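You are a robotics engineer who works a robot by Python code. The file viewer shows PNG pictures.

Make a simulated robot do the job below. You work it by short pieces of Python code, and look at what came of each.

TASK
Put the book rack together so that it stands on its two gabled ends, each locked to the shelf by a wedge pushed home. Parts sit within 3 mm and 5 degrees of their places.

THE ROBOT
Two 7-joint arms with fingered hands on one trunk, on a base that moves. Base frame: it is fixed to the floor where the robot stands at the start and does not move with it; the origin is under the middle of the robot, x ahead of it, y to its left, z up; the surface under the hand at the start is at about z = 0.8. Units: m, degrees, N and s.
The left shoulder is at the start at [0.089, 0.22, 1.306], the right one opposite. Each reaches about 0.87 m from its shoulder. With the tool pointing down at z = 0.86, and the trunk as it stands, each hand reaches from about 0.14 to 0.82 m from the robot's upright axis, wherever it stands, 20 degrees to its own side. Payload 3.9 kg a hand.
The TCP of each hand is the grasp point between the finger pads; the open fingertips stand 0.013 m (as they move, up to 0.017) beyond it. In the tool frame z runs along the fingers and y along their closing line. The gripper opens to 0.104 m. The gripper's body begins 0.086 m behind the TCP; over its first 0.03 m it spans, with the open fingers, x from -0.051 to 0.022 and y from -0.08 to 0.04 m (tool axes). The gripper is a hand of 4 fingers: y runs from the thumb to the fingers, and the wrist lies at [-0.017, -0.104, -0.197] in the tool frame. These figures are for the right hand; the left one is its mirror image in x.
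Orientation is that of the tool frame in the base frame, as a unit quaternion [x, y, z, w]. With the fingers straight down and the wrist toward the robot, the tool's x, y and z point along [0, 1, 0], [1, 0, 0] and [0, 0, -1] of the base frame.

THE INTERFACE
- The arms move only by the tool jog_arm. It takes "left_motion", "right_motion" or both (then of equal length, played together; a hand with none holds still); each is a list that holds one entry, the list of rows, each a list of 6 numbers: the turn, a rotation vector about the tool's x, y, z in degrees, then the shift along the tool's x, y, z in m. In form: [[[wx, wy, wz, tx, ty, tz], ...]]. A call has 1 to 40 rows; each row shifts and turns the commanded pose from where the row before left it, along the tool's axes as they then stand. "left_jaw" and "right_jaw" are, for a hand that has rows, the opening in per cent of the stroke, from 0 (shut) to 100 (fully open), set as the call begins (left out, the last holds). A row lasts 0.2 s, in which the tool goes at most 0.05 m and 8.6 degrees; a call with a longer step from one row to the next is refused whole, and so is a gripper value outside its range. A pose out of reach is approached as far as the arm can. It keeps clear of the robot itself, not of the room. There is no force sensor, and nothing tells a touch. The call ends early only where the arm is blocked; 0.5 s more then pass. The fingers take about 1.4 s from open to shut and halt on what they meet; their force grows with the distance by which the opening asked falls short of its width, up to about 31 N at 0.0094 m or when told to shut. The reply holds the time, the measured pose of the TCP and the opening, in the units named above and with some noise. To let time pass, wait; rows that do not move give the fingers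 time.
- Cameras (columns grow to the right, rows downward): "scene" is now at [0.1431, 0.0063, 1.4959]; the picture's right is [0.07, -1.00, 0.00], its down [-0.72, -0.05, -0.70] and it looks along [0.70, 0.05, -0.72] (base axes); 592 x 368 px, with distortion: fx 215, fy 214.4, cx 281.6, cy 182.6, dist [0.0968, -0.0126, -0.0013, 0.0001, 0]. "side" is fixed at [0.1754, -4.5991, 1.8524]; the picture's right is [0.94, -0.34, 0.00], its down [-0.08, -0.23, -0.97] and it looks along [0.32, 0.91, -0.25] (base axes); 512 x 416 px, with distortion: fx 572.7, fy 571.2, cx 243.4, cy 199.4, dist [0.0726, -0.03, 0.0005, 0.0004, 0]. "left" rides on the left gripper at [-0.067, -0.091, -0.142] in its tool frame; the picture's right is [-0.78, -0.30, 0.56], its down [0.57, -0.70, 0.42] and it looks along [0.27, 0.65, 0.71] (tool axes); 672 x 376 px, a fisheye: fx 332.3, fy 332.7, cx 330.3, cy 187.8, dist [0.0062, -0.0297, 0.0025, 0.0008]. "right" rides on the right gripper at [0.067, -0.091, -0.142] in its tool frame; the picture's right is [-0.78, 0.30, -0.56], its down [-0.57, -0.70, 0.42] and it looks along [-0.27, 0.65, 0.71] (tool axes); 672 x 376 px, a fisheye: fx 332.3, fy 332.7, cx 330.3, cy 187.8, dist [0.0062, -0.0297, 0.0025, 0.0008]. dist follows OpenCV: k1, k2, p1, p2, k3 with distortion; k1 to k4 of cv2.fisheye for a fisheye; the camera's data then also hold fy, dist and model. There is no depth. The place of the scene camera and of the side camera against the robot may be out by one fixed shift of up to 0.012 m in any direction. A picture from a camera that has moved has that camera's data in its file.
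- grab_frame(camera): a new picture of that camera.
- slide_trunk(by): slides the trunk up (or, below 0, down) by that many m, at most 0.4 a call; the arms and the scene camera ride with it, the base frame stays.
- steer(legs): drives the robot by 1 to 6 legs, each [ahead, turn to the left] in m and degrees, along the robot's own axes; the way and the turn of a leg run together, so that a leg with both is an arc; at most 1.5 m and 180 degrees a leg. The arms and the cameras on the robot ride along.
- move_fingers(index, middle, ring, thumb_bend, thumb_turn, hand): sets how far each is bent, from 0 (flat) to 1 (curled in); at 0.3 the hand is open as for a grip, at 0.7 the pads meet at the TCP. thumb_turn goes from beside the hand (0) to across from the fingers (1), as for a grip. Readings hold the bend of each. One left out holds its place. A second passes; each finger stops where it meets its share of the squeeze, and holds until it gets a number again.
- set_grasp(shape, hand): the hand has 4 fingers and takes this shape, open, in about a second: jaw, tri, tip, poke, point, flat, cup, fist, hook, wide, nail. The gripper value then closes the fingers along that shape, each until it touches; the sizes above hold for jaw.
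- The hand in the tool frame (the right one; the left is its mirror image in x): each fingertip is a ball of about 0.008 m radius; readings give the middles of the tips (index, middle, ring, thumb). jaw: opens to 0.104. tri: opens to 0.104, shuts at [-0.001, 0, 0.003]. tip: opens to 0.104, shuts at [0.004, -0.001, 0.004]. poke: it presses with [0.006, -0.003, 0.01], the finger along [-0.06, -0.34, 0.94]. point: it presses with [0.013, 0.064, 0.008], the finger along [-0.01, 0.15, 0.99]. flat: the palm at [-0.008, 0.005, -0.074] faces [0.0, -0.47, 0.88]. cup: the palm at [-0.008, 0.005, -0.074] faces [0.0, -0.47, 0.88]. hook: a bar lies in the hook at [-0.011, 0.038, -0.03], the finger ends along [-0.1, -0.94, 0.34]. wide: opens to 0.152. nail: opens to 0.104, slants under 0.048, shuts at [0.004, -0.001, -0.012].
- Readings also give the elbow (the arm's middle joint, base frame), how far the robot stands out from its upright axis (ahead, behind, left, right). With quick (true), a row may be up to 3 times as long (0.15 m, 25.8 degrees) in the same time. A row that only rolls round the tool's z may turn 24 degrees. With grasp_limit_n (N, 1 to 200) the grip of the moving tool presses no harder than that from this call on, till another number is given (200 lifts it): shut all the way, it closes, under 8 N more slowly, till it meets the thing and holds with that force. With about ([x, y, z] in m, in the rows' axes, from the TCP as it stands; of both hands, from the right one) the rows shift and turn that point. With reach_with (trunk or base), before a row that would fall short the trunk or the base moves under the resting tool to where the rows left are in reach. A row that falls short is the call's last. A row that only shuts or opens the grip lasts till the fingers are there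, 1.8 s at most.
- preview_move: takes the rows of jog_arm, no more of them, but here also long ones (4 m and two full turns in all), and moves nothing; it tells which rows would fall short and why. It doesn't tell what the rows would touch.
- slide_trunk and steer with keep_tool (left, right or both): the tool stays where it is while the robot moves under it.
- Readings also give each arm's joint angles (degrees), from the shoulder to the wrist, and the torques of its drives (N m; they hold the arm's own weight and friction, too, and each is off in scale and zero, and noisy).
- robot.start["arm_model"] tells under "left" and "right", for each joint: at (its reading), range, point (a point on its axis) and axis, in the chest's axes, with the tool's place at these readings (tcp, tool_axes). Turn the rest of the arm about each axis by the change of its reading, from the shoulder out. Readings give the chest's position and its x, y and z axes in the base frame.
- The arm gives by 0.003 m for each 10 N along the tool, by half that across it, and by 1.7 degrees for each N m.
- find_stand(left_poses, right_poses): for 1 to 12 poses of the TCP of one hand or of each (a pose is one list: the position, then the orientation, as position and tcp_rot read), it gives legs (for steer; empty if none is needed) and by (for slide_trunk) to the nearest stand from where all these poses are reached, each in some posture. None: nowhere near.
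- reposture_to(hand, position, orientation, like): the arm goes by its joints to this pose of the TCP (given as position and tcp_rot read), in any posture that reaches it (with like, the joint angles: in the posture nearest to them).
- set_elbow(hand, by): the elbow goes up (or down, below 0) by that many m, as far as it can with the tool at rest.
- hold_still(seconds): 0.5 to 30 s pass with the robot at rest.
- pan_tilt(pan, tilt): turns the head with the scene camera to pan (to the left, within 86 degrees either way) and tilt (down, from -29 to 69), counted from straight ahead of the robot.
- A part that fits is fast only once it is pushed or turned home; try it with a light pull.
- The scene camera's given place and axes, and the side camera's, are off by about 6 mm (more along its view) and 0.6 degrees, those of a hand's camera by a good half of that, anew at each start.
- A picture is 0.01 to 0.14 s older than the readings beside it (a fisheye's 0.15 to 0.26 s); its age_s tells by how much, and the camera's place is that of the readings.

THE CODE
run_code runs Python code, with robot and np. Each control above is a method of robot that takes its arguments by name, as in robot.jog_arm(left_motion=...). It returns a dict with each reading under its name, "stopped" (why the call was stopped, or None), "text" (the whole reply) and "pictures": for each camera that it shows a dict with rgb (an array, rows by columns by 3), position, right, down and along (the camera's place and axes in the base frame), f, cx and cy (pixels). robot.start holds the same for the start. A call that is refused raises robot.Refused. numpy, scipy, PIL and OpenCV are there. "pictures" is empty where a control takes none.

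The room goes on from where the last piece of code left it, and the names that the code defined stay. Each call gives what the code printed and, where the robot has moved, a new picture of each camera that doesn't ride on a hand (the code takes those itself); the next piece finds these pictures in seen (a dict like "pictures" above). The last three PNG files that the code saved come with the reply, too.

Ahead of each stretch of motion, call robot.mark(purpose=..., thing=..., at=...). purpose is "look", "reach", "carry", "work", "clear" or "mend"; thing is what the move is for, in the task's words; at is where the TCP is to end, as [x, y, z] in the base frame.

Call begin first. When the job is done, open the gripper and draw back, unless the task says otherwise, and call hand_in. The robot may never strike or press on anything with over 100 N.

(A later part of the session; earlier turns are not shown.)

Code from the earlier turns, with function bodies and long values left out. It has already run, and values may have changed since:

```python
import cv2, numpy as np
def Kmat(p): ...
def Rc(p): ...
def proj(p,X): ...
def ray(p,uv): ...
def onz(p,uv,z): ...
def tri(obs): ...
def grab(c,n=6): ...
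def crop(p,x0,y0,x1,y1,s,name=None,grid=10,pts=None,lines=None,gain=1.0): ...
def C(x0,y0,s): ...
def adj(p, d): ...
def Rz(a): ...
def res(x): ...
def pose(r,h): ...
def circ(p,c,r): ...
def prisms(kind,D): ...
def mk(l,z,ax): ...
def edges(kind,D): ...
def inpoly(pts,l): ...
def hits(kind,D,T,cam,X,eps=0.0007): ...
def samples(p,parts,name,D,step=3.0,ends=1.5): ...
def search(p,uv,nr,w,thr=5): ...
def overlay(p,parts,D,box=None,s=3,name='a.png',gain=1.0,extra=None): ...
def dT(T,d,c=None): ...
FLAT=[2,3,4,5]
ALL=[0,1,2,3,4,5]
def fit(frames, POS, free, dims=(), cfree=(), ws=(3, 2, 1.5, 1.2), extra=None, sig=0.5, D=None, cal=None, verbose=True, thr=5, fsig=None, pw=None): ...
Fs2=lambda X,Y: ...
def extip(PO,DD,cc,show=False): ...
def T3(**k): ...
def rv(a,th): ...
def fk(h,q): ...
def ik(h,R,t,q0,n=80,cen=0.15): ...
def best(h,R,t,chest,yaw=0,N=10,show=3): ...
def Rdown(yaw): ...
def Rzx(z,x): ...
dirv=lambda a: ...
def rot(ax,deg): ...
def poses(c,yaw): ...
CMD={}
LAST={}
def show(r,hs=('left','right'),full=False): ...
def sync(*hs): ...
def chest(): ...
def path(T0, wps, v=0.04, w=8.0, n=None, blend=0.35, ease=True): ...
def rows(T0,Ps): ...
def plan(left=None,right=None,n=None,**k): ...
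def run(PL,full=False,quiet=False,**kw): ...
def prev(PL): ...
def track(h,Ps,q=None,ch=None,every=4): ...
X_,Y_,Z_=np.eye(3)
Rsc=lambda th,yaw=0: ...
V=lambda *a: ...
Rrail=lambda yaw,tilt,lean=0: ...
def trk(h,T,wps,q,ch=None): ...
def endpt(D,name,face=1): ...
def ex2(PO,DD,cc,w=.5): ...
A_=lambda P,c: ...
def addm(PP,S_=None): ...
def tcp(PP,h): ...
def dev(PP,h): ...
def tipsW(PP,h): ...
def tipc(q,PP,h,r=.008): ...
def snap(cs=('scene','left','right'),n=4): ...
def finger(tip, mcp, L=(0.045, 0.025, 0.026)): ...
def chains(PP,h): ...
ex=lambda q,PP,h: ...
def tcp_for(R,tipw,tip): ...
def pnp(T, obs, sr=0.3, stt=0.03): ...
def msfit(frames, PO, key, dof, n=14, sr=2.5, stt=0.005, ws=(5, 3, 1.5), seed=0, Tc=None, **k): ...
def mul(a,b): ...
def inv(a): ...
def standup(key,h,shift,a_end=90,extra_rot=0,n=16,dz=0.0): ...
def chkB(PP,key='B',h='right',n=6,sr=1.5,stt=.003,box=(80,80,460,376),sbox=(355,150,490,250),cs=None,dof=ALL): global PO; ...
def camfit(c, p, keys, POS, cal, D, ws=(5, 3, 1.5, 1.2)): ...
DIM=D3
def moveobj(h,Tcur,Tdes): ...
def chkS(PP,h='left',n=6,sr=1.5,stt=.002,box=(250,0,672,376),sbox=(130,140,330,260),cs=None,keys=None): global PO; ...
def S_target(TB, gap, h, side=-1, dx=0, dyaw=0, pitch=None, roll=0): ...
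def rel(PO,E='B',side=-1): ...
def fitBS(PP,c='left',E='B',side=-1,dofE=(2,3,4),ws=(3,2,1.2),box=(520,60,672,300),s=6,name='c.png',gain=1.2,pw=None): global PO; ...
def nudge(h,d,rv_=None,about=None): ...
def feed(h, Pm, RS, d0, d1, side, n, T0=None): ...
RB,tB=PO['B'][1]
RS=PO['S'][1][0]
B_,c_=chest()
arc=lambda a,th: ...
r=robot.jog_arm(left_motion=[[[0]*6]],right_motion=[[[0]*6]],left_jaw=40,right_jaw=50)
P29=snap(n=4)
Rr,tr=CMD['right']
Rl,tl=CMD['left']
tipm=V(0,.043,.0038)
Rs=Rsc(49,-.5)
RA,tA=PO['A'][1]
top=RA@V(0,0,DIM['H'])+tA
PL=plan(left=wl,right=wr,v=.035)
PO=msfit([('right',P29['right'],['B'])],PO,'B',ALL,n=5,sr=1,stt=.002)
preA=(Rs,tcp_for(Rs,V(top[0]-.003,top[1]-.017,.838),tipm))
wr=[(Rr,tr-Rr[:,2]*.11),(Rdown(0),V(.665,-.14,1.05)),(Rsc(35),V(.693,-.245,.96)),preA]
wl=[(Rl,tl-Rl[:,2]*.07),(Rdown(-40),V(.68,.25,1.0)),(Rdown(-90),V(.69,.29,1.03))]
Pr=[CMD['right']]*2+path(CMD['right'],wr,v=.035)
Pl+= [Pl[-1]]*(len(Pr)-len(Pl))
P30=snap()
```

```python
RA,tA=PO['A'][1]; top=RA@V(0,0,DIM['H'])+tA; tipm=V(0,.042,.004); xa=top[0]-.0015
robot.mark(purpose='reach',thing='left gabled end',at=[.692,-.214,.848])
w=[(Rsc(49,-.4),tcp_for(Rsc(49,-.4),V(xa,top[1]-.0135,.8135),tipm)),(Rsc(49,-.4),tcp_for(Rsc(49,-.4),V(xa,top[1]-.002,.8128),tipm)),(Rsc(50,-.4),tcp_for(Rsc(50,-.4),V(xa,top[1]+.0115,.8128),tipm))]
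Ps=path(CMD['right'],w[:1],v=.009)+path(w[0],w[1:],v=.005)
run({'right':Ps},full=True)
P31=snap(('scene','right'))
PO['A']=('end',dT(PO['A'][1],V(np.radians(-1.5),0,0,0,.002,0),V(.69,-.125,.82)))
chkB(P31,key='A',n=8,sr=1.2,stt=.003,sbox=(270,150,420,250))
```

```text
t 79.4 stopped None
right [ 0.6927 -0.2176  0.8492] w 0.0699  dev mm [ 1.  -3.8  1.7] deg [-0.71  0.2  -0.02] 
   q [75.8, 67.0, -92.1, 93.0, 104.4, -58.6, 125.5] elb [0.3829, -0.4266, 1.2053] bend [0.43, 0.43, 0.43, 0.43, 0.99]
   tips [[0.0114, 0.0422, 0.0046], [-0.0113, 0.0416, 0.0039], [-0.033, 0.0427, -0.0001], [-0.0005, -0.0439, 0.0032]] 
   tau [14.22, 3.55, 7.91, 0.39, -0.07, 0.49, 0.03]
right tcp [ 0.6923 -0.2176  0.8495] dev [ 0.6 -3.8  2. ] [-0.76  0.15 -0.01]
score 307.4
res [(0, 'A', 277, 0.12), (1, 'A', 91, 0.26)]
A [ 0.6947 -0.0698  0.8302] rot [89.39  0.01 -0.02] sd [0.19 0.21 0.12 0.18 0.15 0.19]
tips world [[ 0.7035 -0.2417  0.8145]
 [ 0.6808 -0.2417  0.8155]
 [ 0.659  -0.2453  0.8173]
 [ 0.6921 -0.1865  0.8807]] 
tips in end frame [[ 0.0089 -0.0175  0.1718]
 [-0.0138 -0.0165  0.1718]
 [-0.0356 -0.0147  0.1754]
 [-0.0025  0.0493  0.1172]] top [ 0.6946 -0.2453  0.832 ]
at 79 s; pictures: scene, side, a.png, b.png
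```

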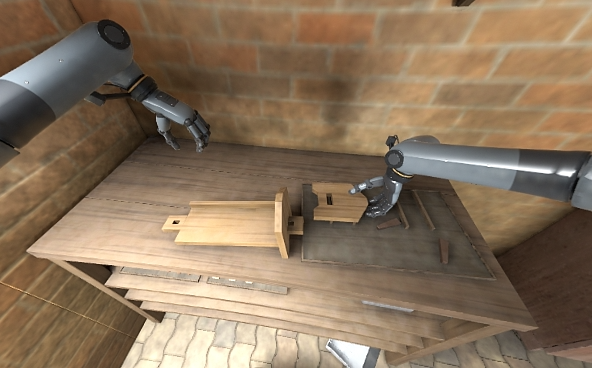

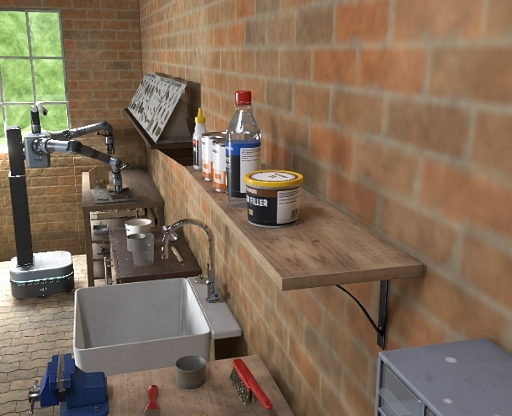

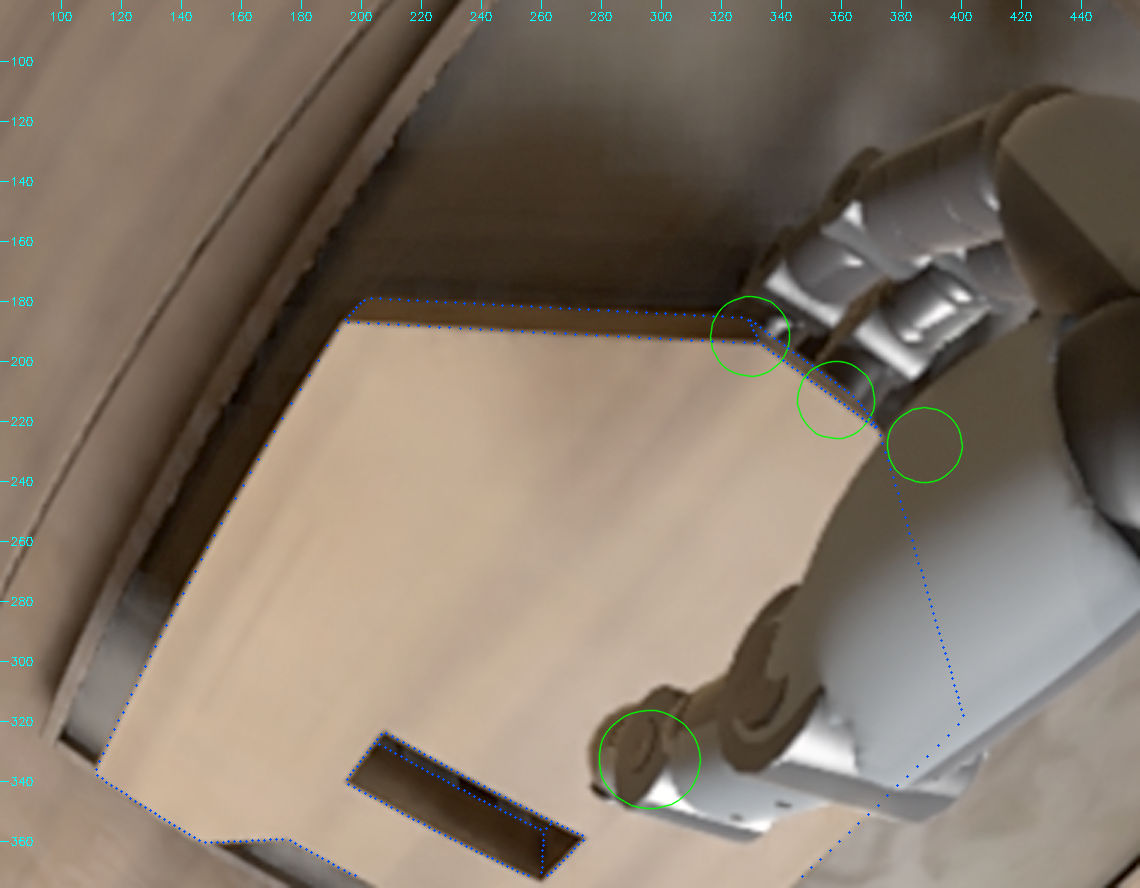

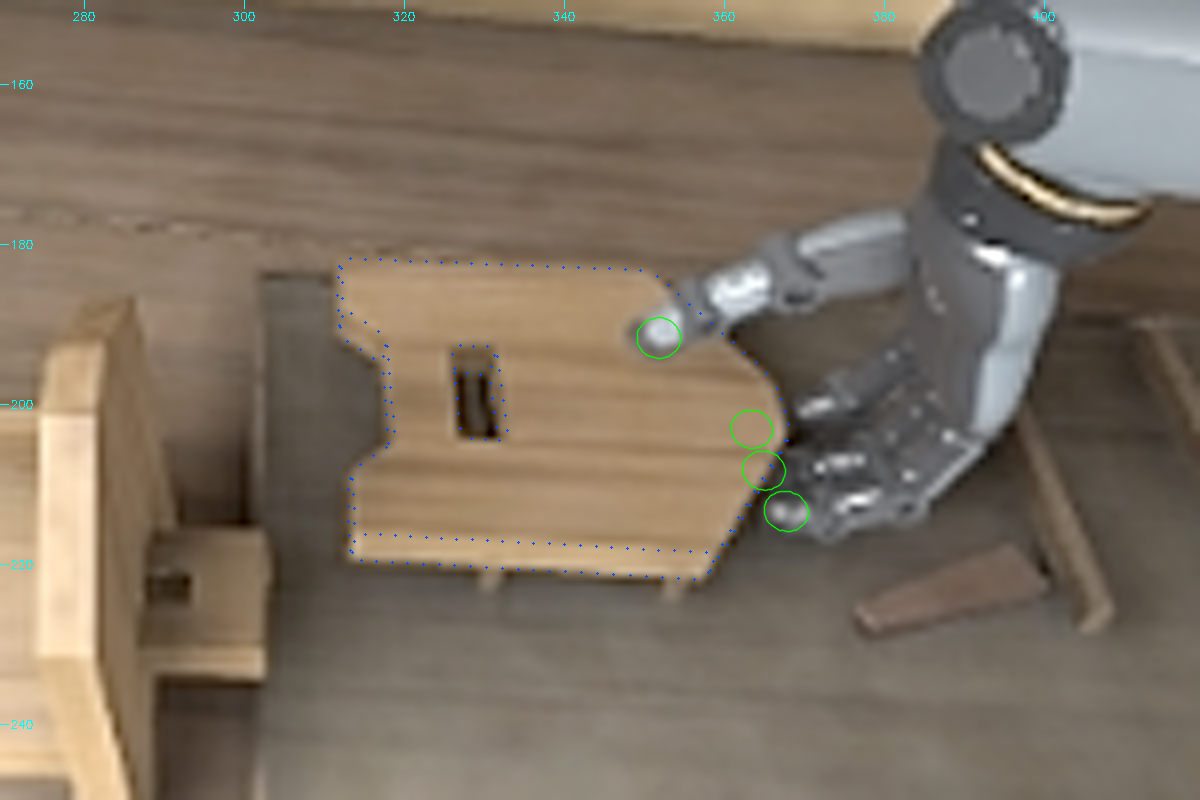

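```python
w=[(Rsc(58,-.2),tcp_for(Rsc(58,-.2),V(xa+.001,-.233,.819),tipm)),(Rsc(62,0),tcp_for(Rsc(62,0),V(xa+.001,-.222,.846),tipm))]
run(plan(right=w,v=.007,w=4),full=True)
P32=snap(('scene','right'))
PO['A']=('end',dT(PO['A'][1],V(np.radians(-13),0,0,0,.010,0),V(.69,-.123,.821)))
chkB(P32,key='A',n=10,sr=1.5,stt=.004,sbox=(270,150,420,250))
```

```text
t 81.5 stopped None
right [ 0.6942 -0.2073  0.8841] w 0.0708  dev mm [ 1.7 -1.5 -0.9] deg [ 0.01  0.12 -0.2 ] 
   q [70.9, 69.5, -84.1, 90.2, 116.7, -58.1, 114.1] elb [0.3698, -0.4392, 1.2066] bend [0.43, 0.43, 0.43, 0.43, 0.99]
   tips [[0.0114, 0.0422, 0.0046], [-0.0114, 0.0433, 0.0033], [-0.0332, 0.0432, -0.0003], [-0.0005, -0.0439, 0.0032]] 
   tau [16.48, 6.78, 9.7, -0.5, -0.31, 0.38, -0.02]
right tcp [ 0.6944 -0.2076  0.8836] dev [ 1.8 -1.8 -1.4] [ 0.03  0.03 -0.16]
score 305.3
res [(0, 'A', 271, 0.15), (1, 'A', 82, 0.21)]
A [ 0.6939 -0.061   0.8158] rot [74.74  0.1   0.93] sd [0.11 0.16 0.1  0.21 0.25 0.22]
tips world [[ 0.7057 -0.2233  0.8441]
 [ 0.6829 -0.2249  0.8438]
 [ 0.6611 -0.228   0.8456]
 [ 0.6939 -0.1842  0.9208]] 
tips in end frame [[ 0.0091 -0.0154  0.1642]
 [-0.0137 -0.0161  0.1653]
 [-0.0356 -0.0152  0.1684]
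 [-0.0021  0.0689  0.1464]] top [ 0.6967 -0.2303  0.862 ]
at 82 s; pictures: scene, side, a.png, b.png
```

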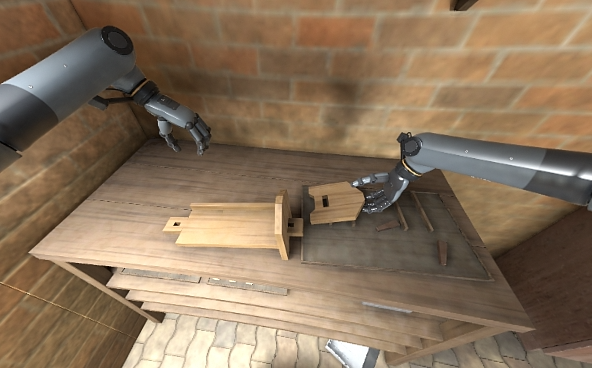

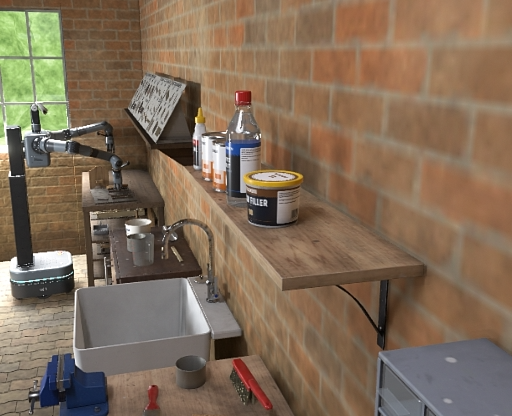

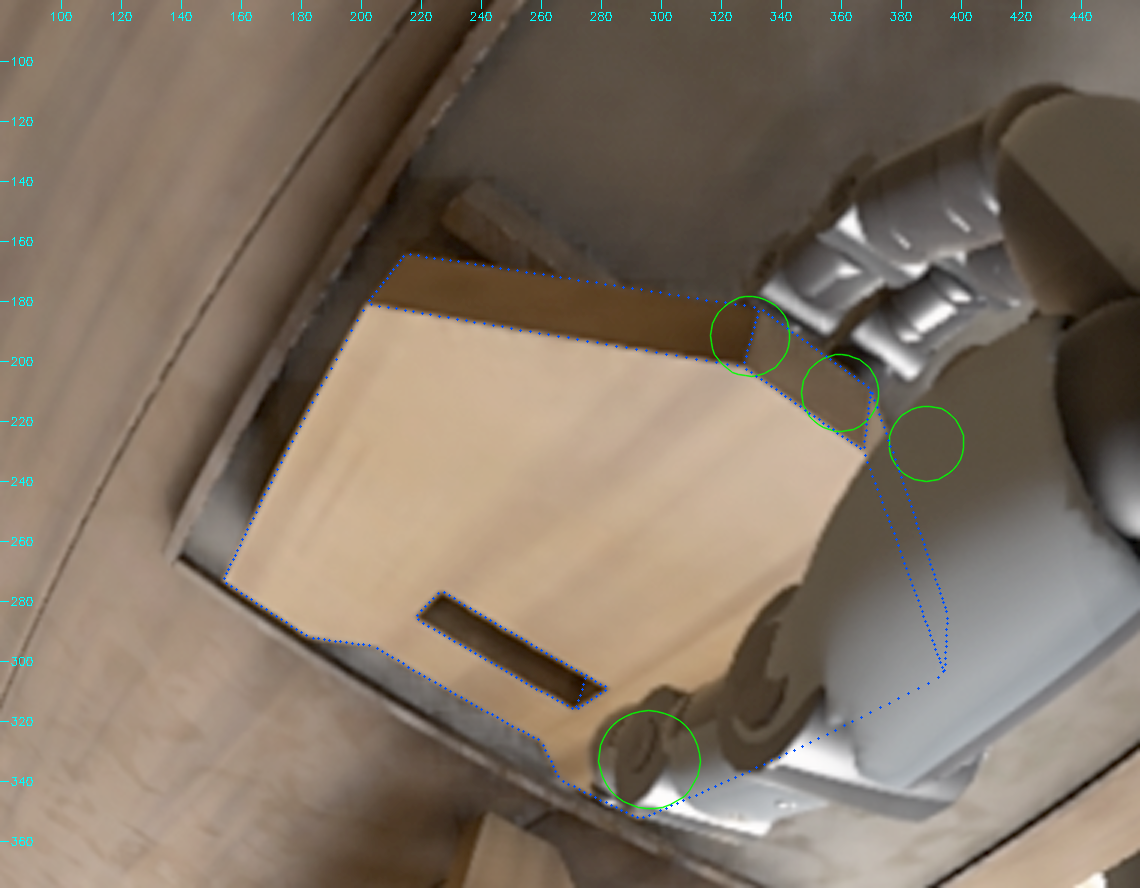

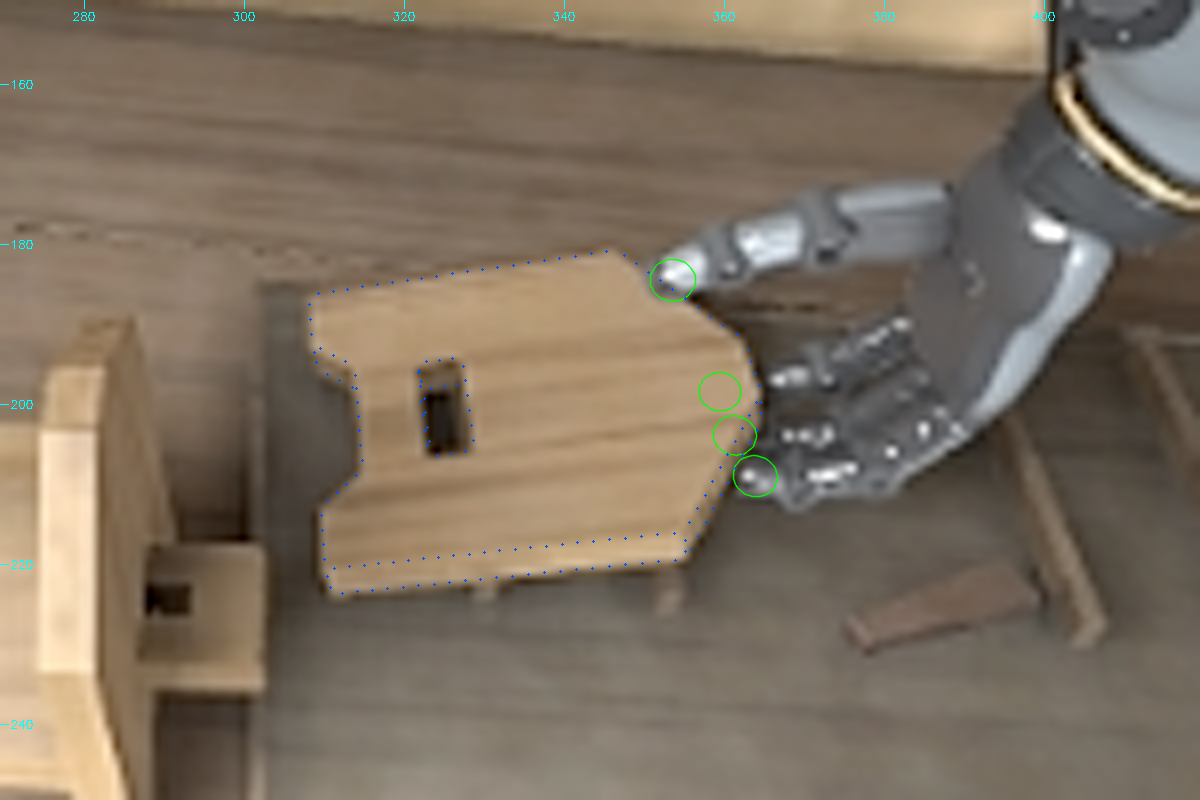

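```python
r=robot.move_fingers(index=.6,middle=.6,thumb_bend=.52,hand='right'); show(r,['right'],True)
r=robot.move_fingers(index=.67,middle=.67,thumb_bend=.67,hand='right'); show(r,['right'],True)
P33=snap(('scene','right'))
PO['A']=('end',dT(PO['A'][1],V(np.radians(-9),0,0,0,.006,0),V(.69,-.063,.806)))
chkB(P33,key='A',n=10,sr=1.5,stt=.004,sbox=(270,150,420,250))
```

```text
t 82.8 stopped None
right [ 0.6933 -0.2068  0.8843] w 0.0428  dev mm [ 0.8 -1.  -0.7] deg [ 0.1   0.06 -0.1 ] 
   q [70.8, 69.7, -84.1, 90.4, 116.7, -58.0, 114.1] elb [0.3698, -0.4392, 1.2066] bend [0.57, 0.68, 0.43, 0.52, 0.99]
   tips [[0.0088, 0.0257, 0.003], [-0.0112, 0.0126, 0.0022], [-0.0332, 0.0432, -0.0003], [0.0006, -0.0315, 0.0031]] 
   tau [17.08, 7.15, 9.62, -0.36, -0.44, 0.32, 0.07]
t 84.1 stopped None
right [ 0.6938 -0.2064  0.8845] w 0.0143  dev mm [ 1.3 -0.6 -0.5] deg [ 0.1   0.06 -0.1 ] 
   q [70.8, 69.6, -84.0, 90.3, 116.8, -58.1, 114.0] elb [0.3698, -0.4392, 1.2066] bend [0.65, 0.66, 0.43, 0.66, 0.99]
   tips [[0.0081, 0.0138, 0.0039], [-0.0109, 0.0154, 0.0022], [-0.0332, 0.0432, -0.0003], [0.0043, -0.0146, 0.0038]] 
   tau [16.51, 6.65, 9.6, -0.81, -0.47, 0.26, 0.03]
right tcp [ 0.6935 -0.207   0.8836] dev [ 0.9 -1.2 -1.4] [ 0.15  0.05 -0.07]
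score 293.5
res [(0, 'A', 272, 0.15), (1, 'A', 87, 0.36)]
A [ 0.6926 -0.0579  0.8125] rot [64.52  0.1   0.78] sd [0.08 0.1  0.1  0.22 0.28 0.23]
tips world [[ 0.7016 -0.21    0.8695]
 [ 0.6826 -0.2122  0.8689]
 [ 0.6602 -0.2274  0.8455]
 [ 0.6978 -0.1968  0.8947]] 
tips in end frame [[ 0.0068 -0.014   0.1619]
 [-0.0123 -0.0154  0.1634]
 [-0.0348 -0.043   0.1667]
 [ 0.0032  0.0144  0.1608]] top [ 0.6949 -0.2163  0.888 ]
at 84 s; pictures: scene, side, a.png, b.png
```

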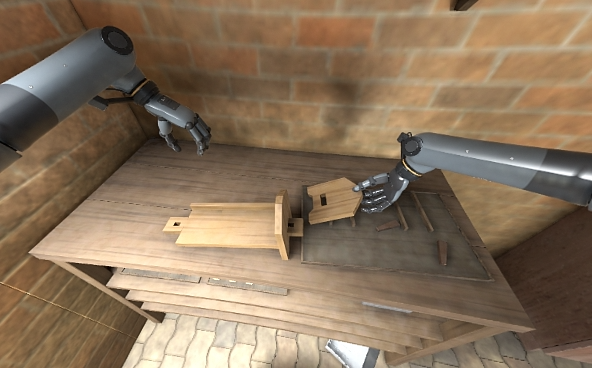

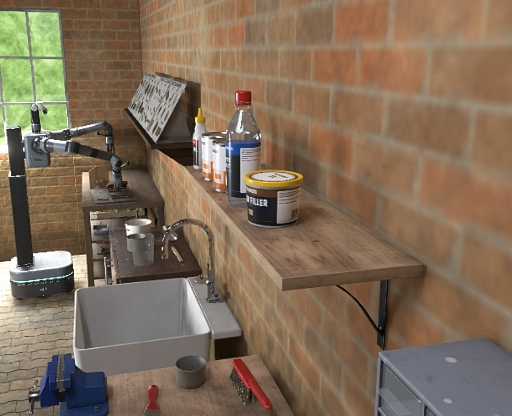

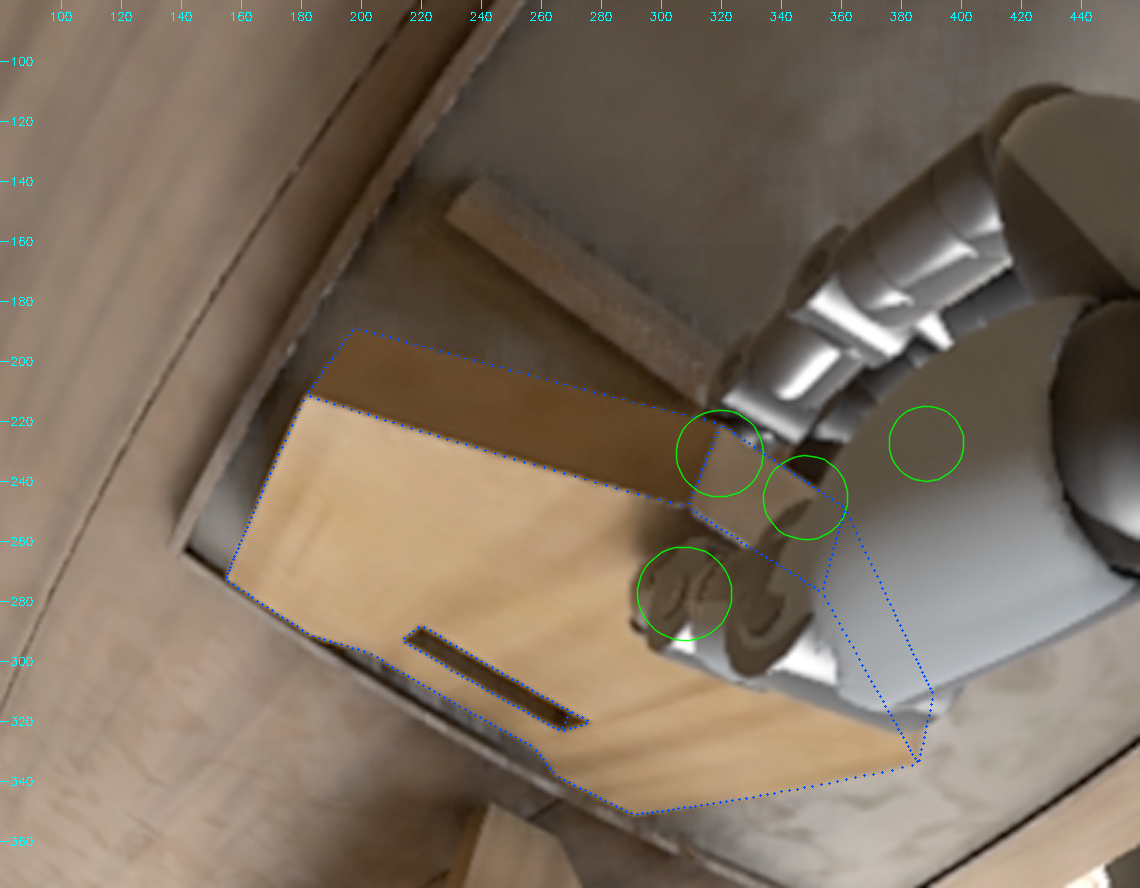

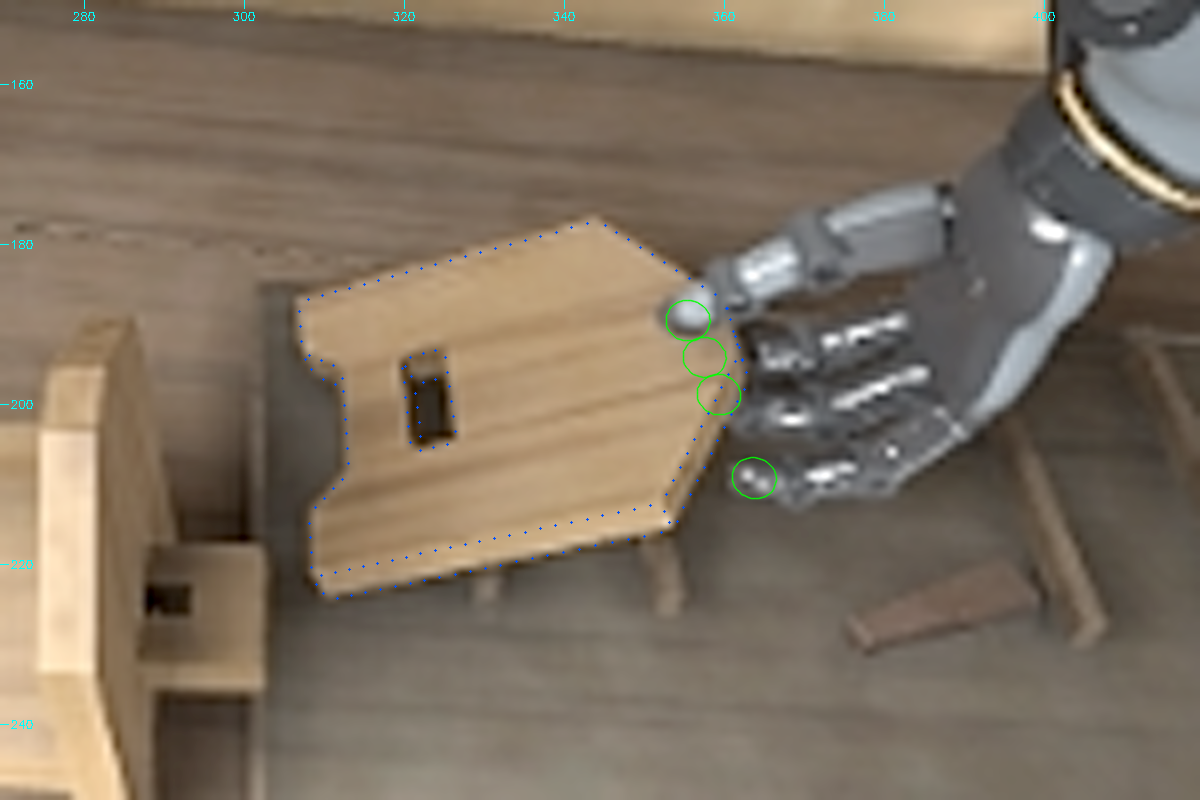

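```python
Ps,TA=standup('A','right',V(0,-.024,0),90,2.5,n=14,dz=.0005)
print(Ps[-1][1],TA[1]); r=prev({'right':Ps})
if 'every row' in r['text']:
    robot.mark(purpose='carry',thing='left gabled end',at=Ps[-1][1].round(3).tolist())
    run({'right':Ps},full=True)
    P34=snap(); PO['A']=('end',TA)
    chkB(P34,key='A',n=8,sr=1.5,stt=.002,sbox=(250,120,400,250))
```

```text
[ 0.6904 -0.0751  0.9696] [ 0.6925 -0.0769  0.805 ]
every row is in reach
right fingertips at the last pose, as now bent (base frame): [[0.7, -0.09, 0.965], [0.681, -0.091, 0.967], [0.659, -0.119, 0.969], [0.696, -0.061, 0.966]]
t 87.1 stopped None
right [ 0.692  -0.0761  0.9714] w 0.0143  dev mm [ 1.6 -1.   1.8] deg [-0.33 -0.    0.16] 
   q [100.0, 30.6, -98.7, 83.7, 92.4, -103.3, 158.4] elb [0.465, -0.2398, 1.2644] bend [0.65, 0.66, 0.43, 0.66, 0.99]
   tips [[0.0081, 0.0138, 0.0039], [-0.0109, 0.0154, 0.0022], [-0.0332, 0.0432, -0.0003], [0.0046, -0.0155, 0.0024]] 
   tau [17.96, 5.28, 7.87, -2.74, -1.21, -0.57, 0.13]
right tcp [ 0.6914 -0.0759  0.9704] dev [ 1.  -0.8  0.7] [-0.25  0.01  0.04]
score 268.9
res [(0, 'A', 265, 0.13), (1, 'A', 69, 0.4)]
A [ 0.6931 -0.0776  0.8053] rot [-0.61 -0.05 -0.52] sd [0.08 0.11 0.1  0.23 0.15 0.34]
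tips world [[ 0.6997 -0.0896  0.9666]
 [ 0.6807 -0.0914  0.9681]
 [ 0.6585 -0.1194  0.9705]
 [ 0.6959 -0.0604  0.9679]] 
tips in end frame [[ 0.0068 -0.0138  0.1611]
 [-0.0122 -0.0157  0.1626]
 [-0.034  -0.0439  0.1647]
 [ 0.0028  0.0155  0.1628]] top [ 0.693  -0.0757  0.9808]
at 87 s; pictures: scene, side, a.png, b.png
```

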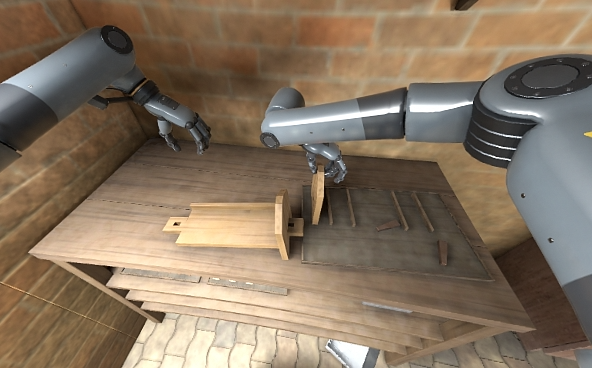

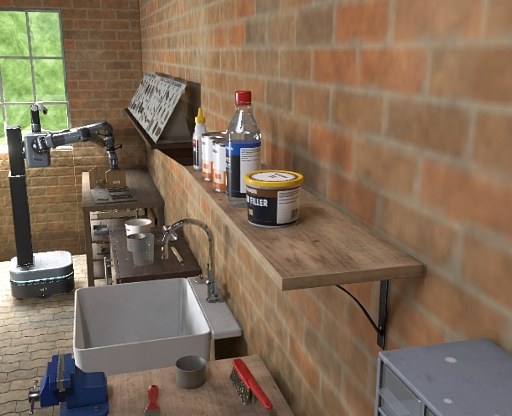

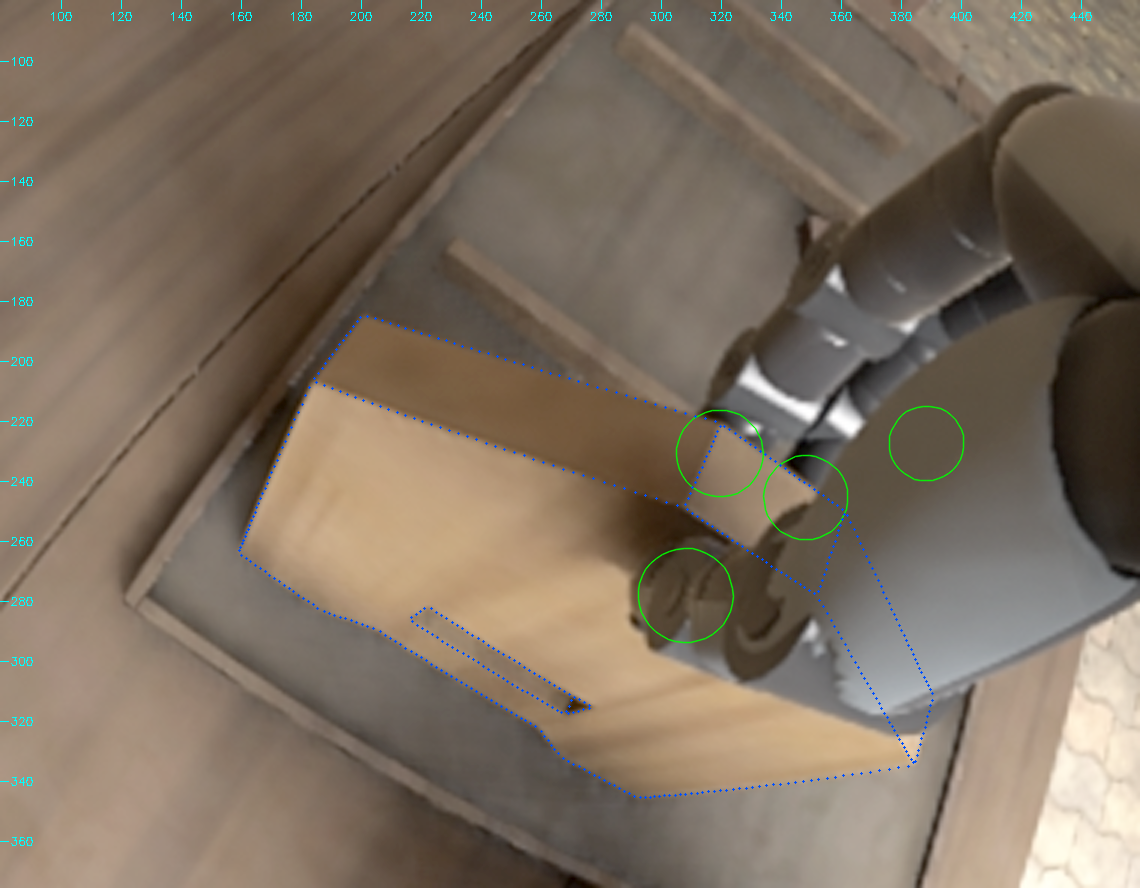

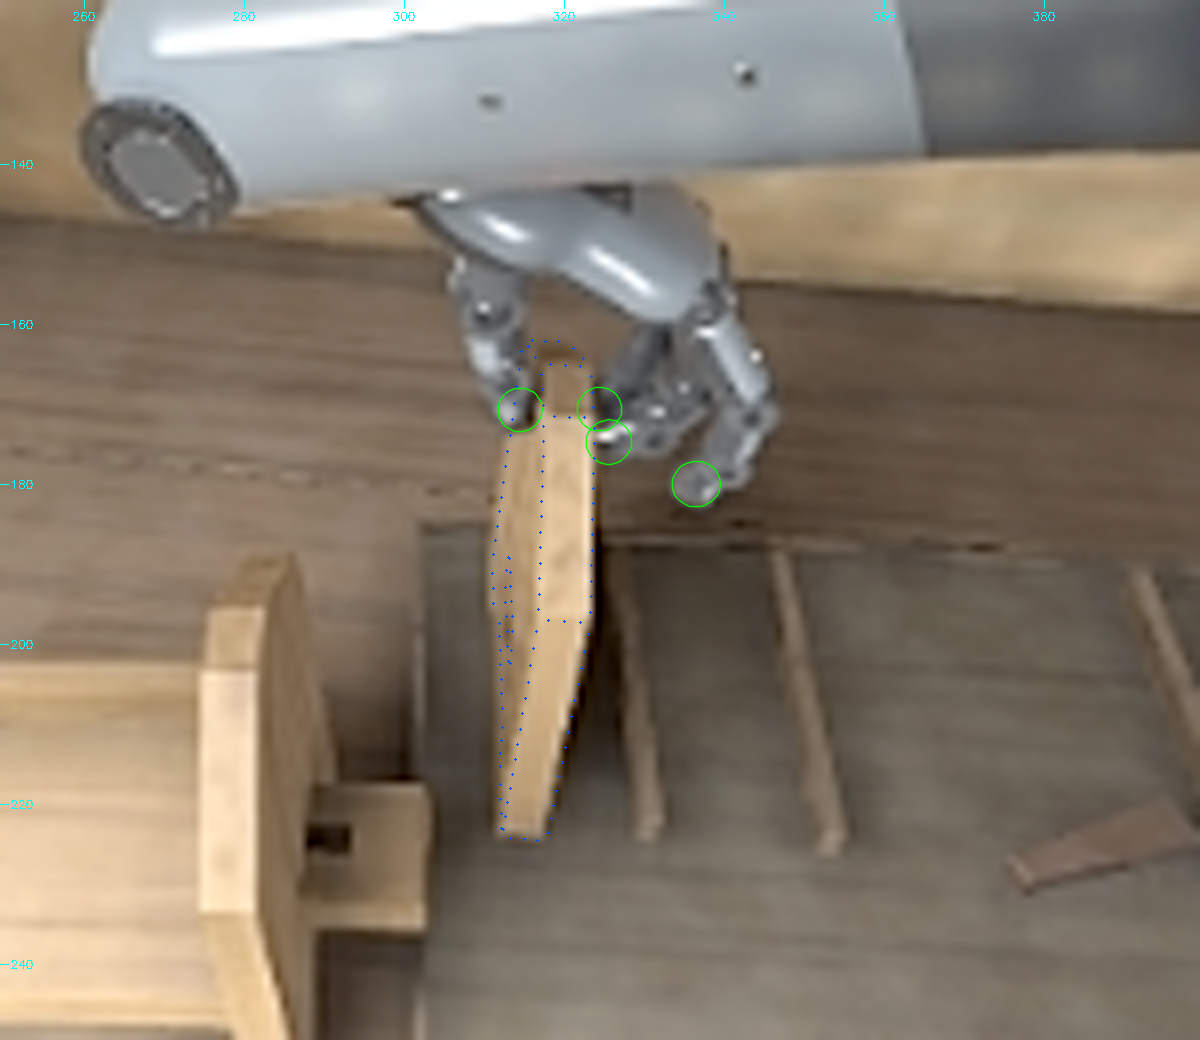

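```python
P35=snap(('scene','left','right'),4)
from PIL import Image
for c,n in (('scene','a.png'),('left','b.png'),('right','c.png')):
    im=Image.fromarray(np.clip(P35[c]['rgb'],0,255).astype(np.uint8)); im.resize((im.width*2,im.height*2),Image.LANCZOS).save(n)
print(CMD)
```

```text
{'left': (array([[ 1.,  0.,  0.],
       [ 0., -1.,  0.],
       [ 0.,  0., -1.]]), array([0.69, 0.29, 1.03])), 'right': (array([[ 0.9999,  0.0072,  0.012 ],
       [ 0.0072, -1.    , -0.0002],
       [ 0.012 ,  0.0003, -0.9999]]), array([ 0.6904, -0.0751,  0.9696]))}
at 87 s; pictures: a.png, b.png, c.png
```

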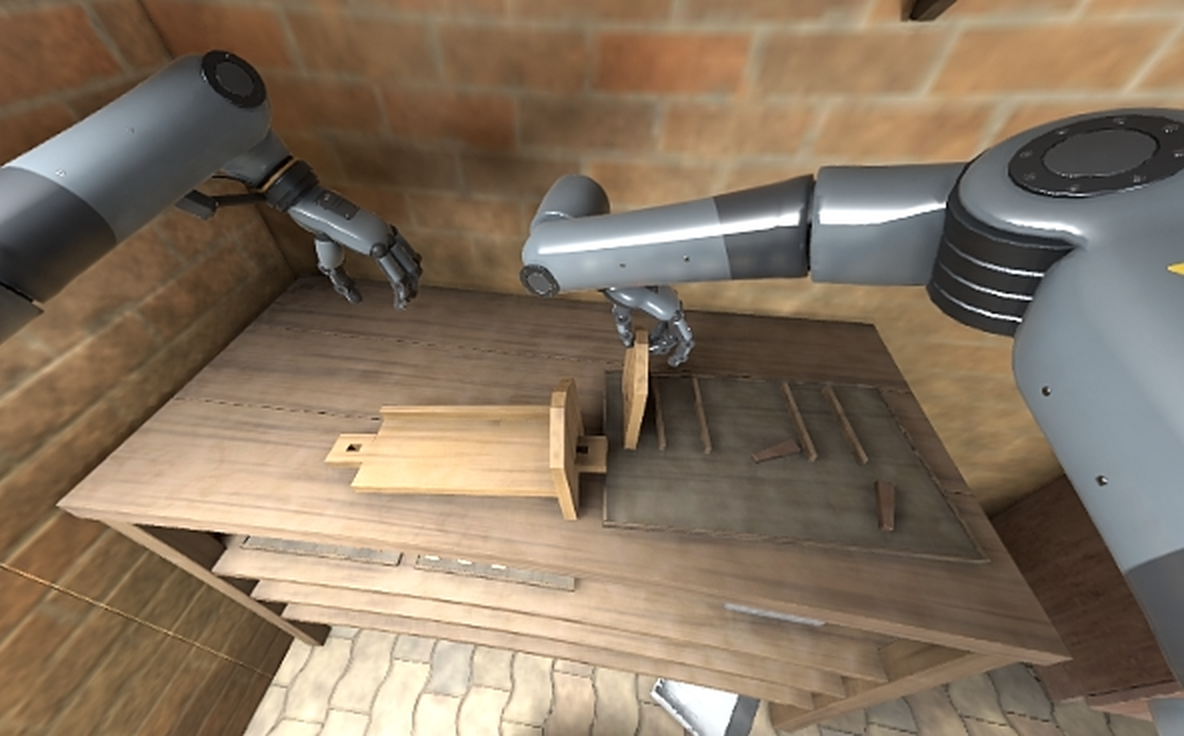

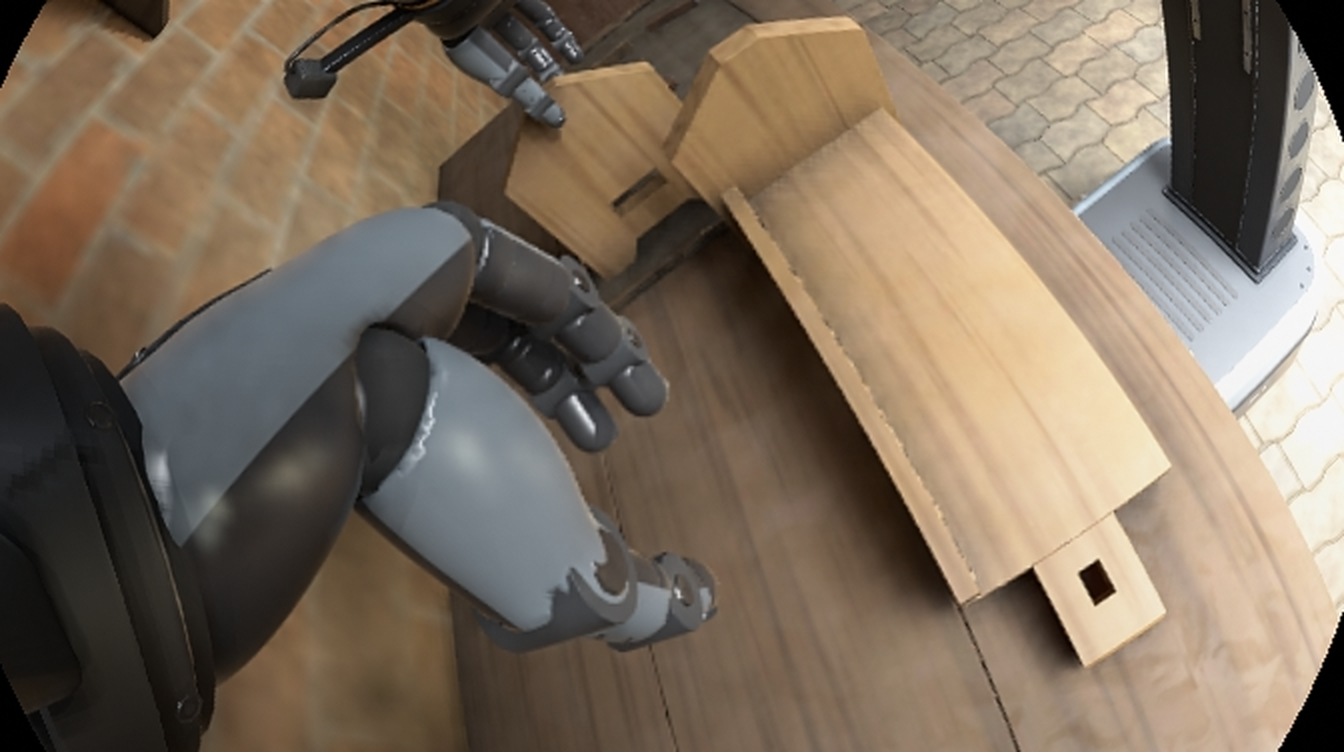

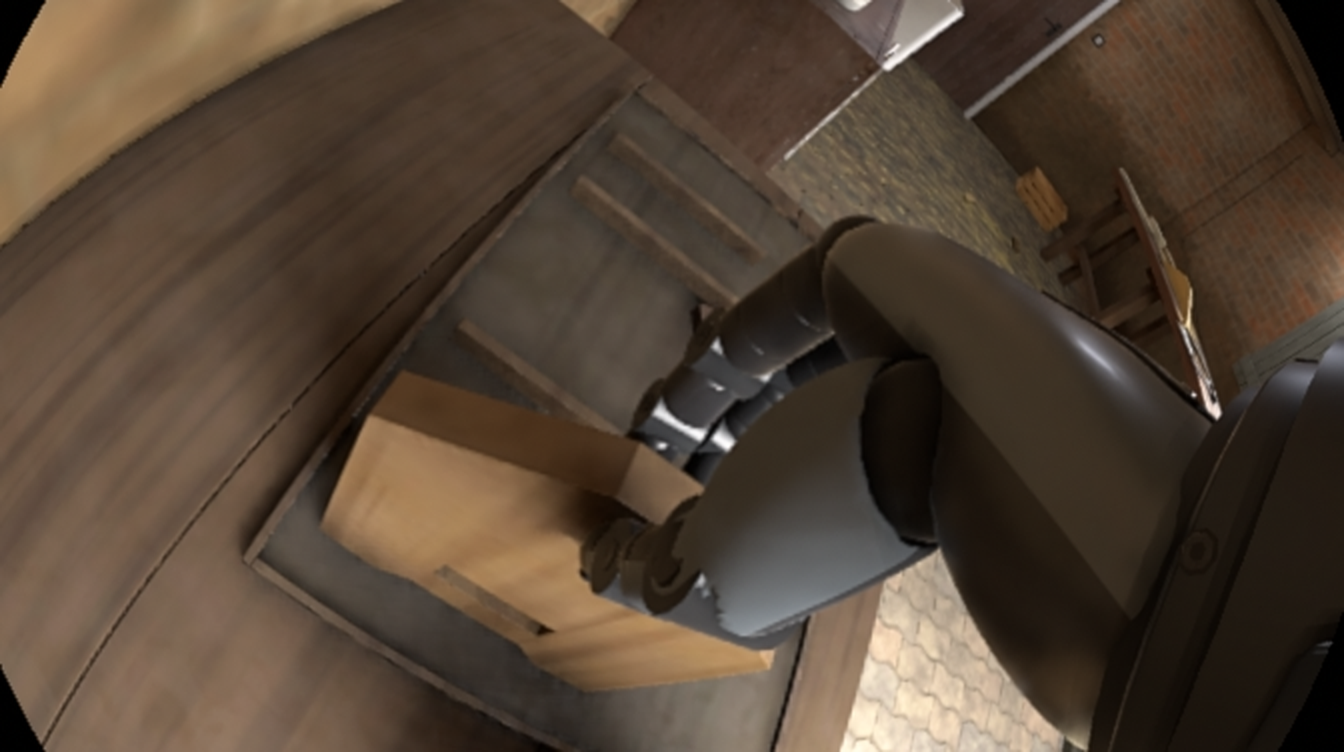

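```python
print(LAST['right_fingertips'],LAST['right_bend'])
qR=np.radians(LAST['right_joint angles']); qL=np.radians(LAST['left_joint angles'])
Wr=[(CMD['right'][0],CMD['right'][1]+V(0,0,.055)),(Rdown(-15),V(.58,-.25,1.07))]
Wl=[(Rdown(-90.5),V(.693,-.074,1.03)),(Rdown(-90.5),V(.693,-.078,.928))]
q1=trk('right',CMD['right'],Wr,qR); q2=trk('left',CMD['left'],Wl,qL)
robot.mark(purpose='clear',thing='second gabled end',at=[.58,-.25,1.07])
r=robot.jog_arm(right_motion=[[[0]*6]],right_jaw=45); show(r,['right'],True)
P36=snap(('scene','left','right'),4)
PO,_,_=fit([(c,P36[c],['A']) for c in('right','scene')],PO,{'A':ALL})
crop(P36['right'],120,150,420,376,4,'a.png',gain=1.4); crop(P36['left'],200,0,400,160,6,'b.png',gain=1.2)
```

```text
[[0.0081, 0.0138, 0.0039], [-0.0109, 0.0154, 0.0022], [-0.0332, 0.0432, -0.0003], [0.0046, -0.0155, 0.0024]] [0.65, 0.66, 0.43, 0.66, 0.99]
      e0.000 m14 [ 113.   31. -107.   84.  104. -100.  155.] elb [ 0.45 -0.22  1.33] wr [0.67 0.03 1.22]
      e0.001 m0 [ 143.  101. -143.  144.   63.  -64.   87.] elb [ 0.22 -0.48  1.33] wr [ 0.48 -0.24  1.27]
      e0.000 m27 [ 79.  32. -58.  79. 101. -69. -32.] elb [0.46 0.28 1.18] wr [0.71 0.03 1.23]
      e0.000 m47 [ 73.  29. -64.  76.  98. -61. -37.] elb [0.46 0.27 1.14] wr [0.71 0.03 1.12]
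t 88.8 stopped None
right [ 0.6919 -0.0762  0.9713] w 0.0486  dev mm [ 1.5 -1.1  1.7] deg [ 0.02 -0.12  0.16] 
   q [100.0, 30.8, -98.6, 83.8, 92.3, -103.1, 158.4] elb [0.4675, -0.2386, 1.2655] bend [0.52, 0.52, 0.38, 0.5, 1.0]
   tips [[0.0097, 0.0314, 0.0044], [-0.0111, 0.0314, 0.0045], [-0.0344, 0.0505, 0.0002], [0.0, -0.0324, 0.0033]] 
   tau [17.92, 5.84, 7.58, -2.34, -1.13, -0.65, 0.09]
res [(0, 'A', 258, 0.13), (1, 'A', 70, 0.28)]
A [ 0.6938 -0.0763  0.8054] rot [-0.04 -0.02 -0.62] sd [0.09 0.11 0.11 0.24 0.15 0.4 ]
at 89 s; pictures: scene, side, a.png, b.png
```

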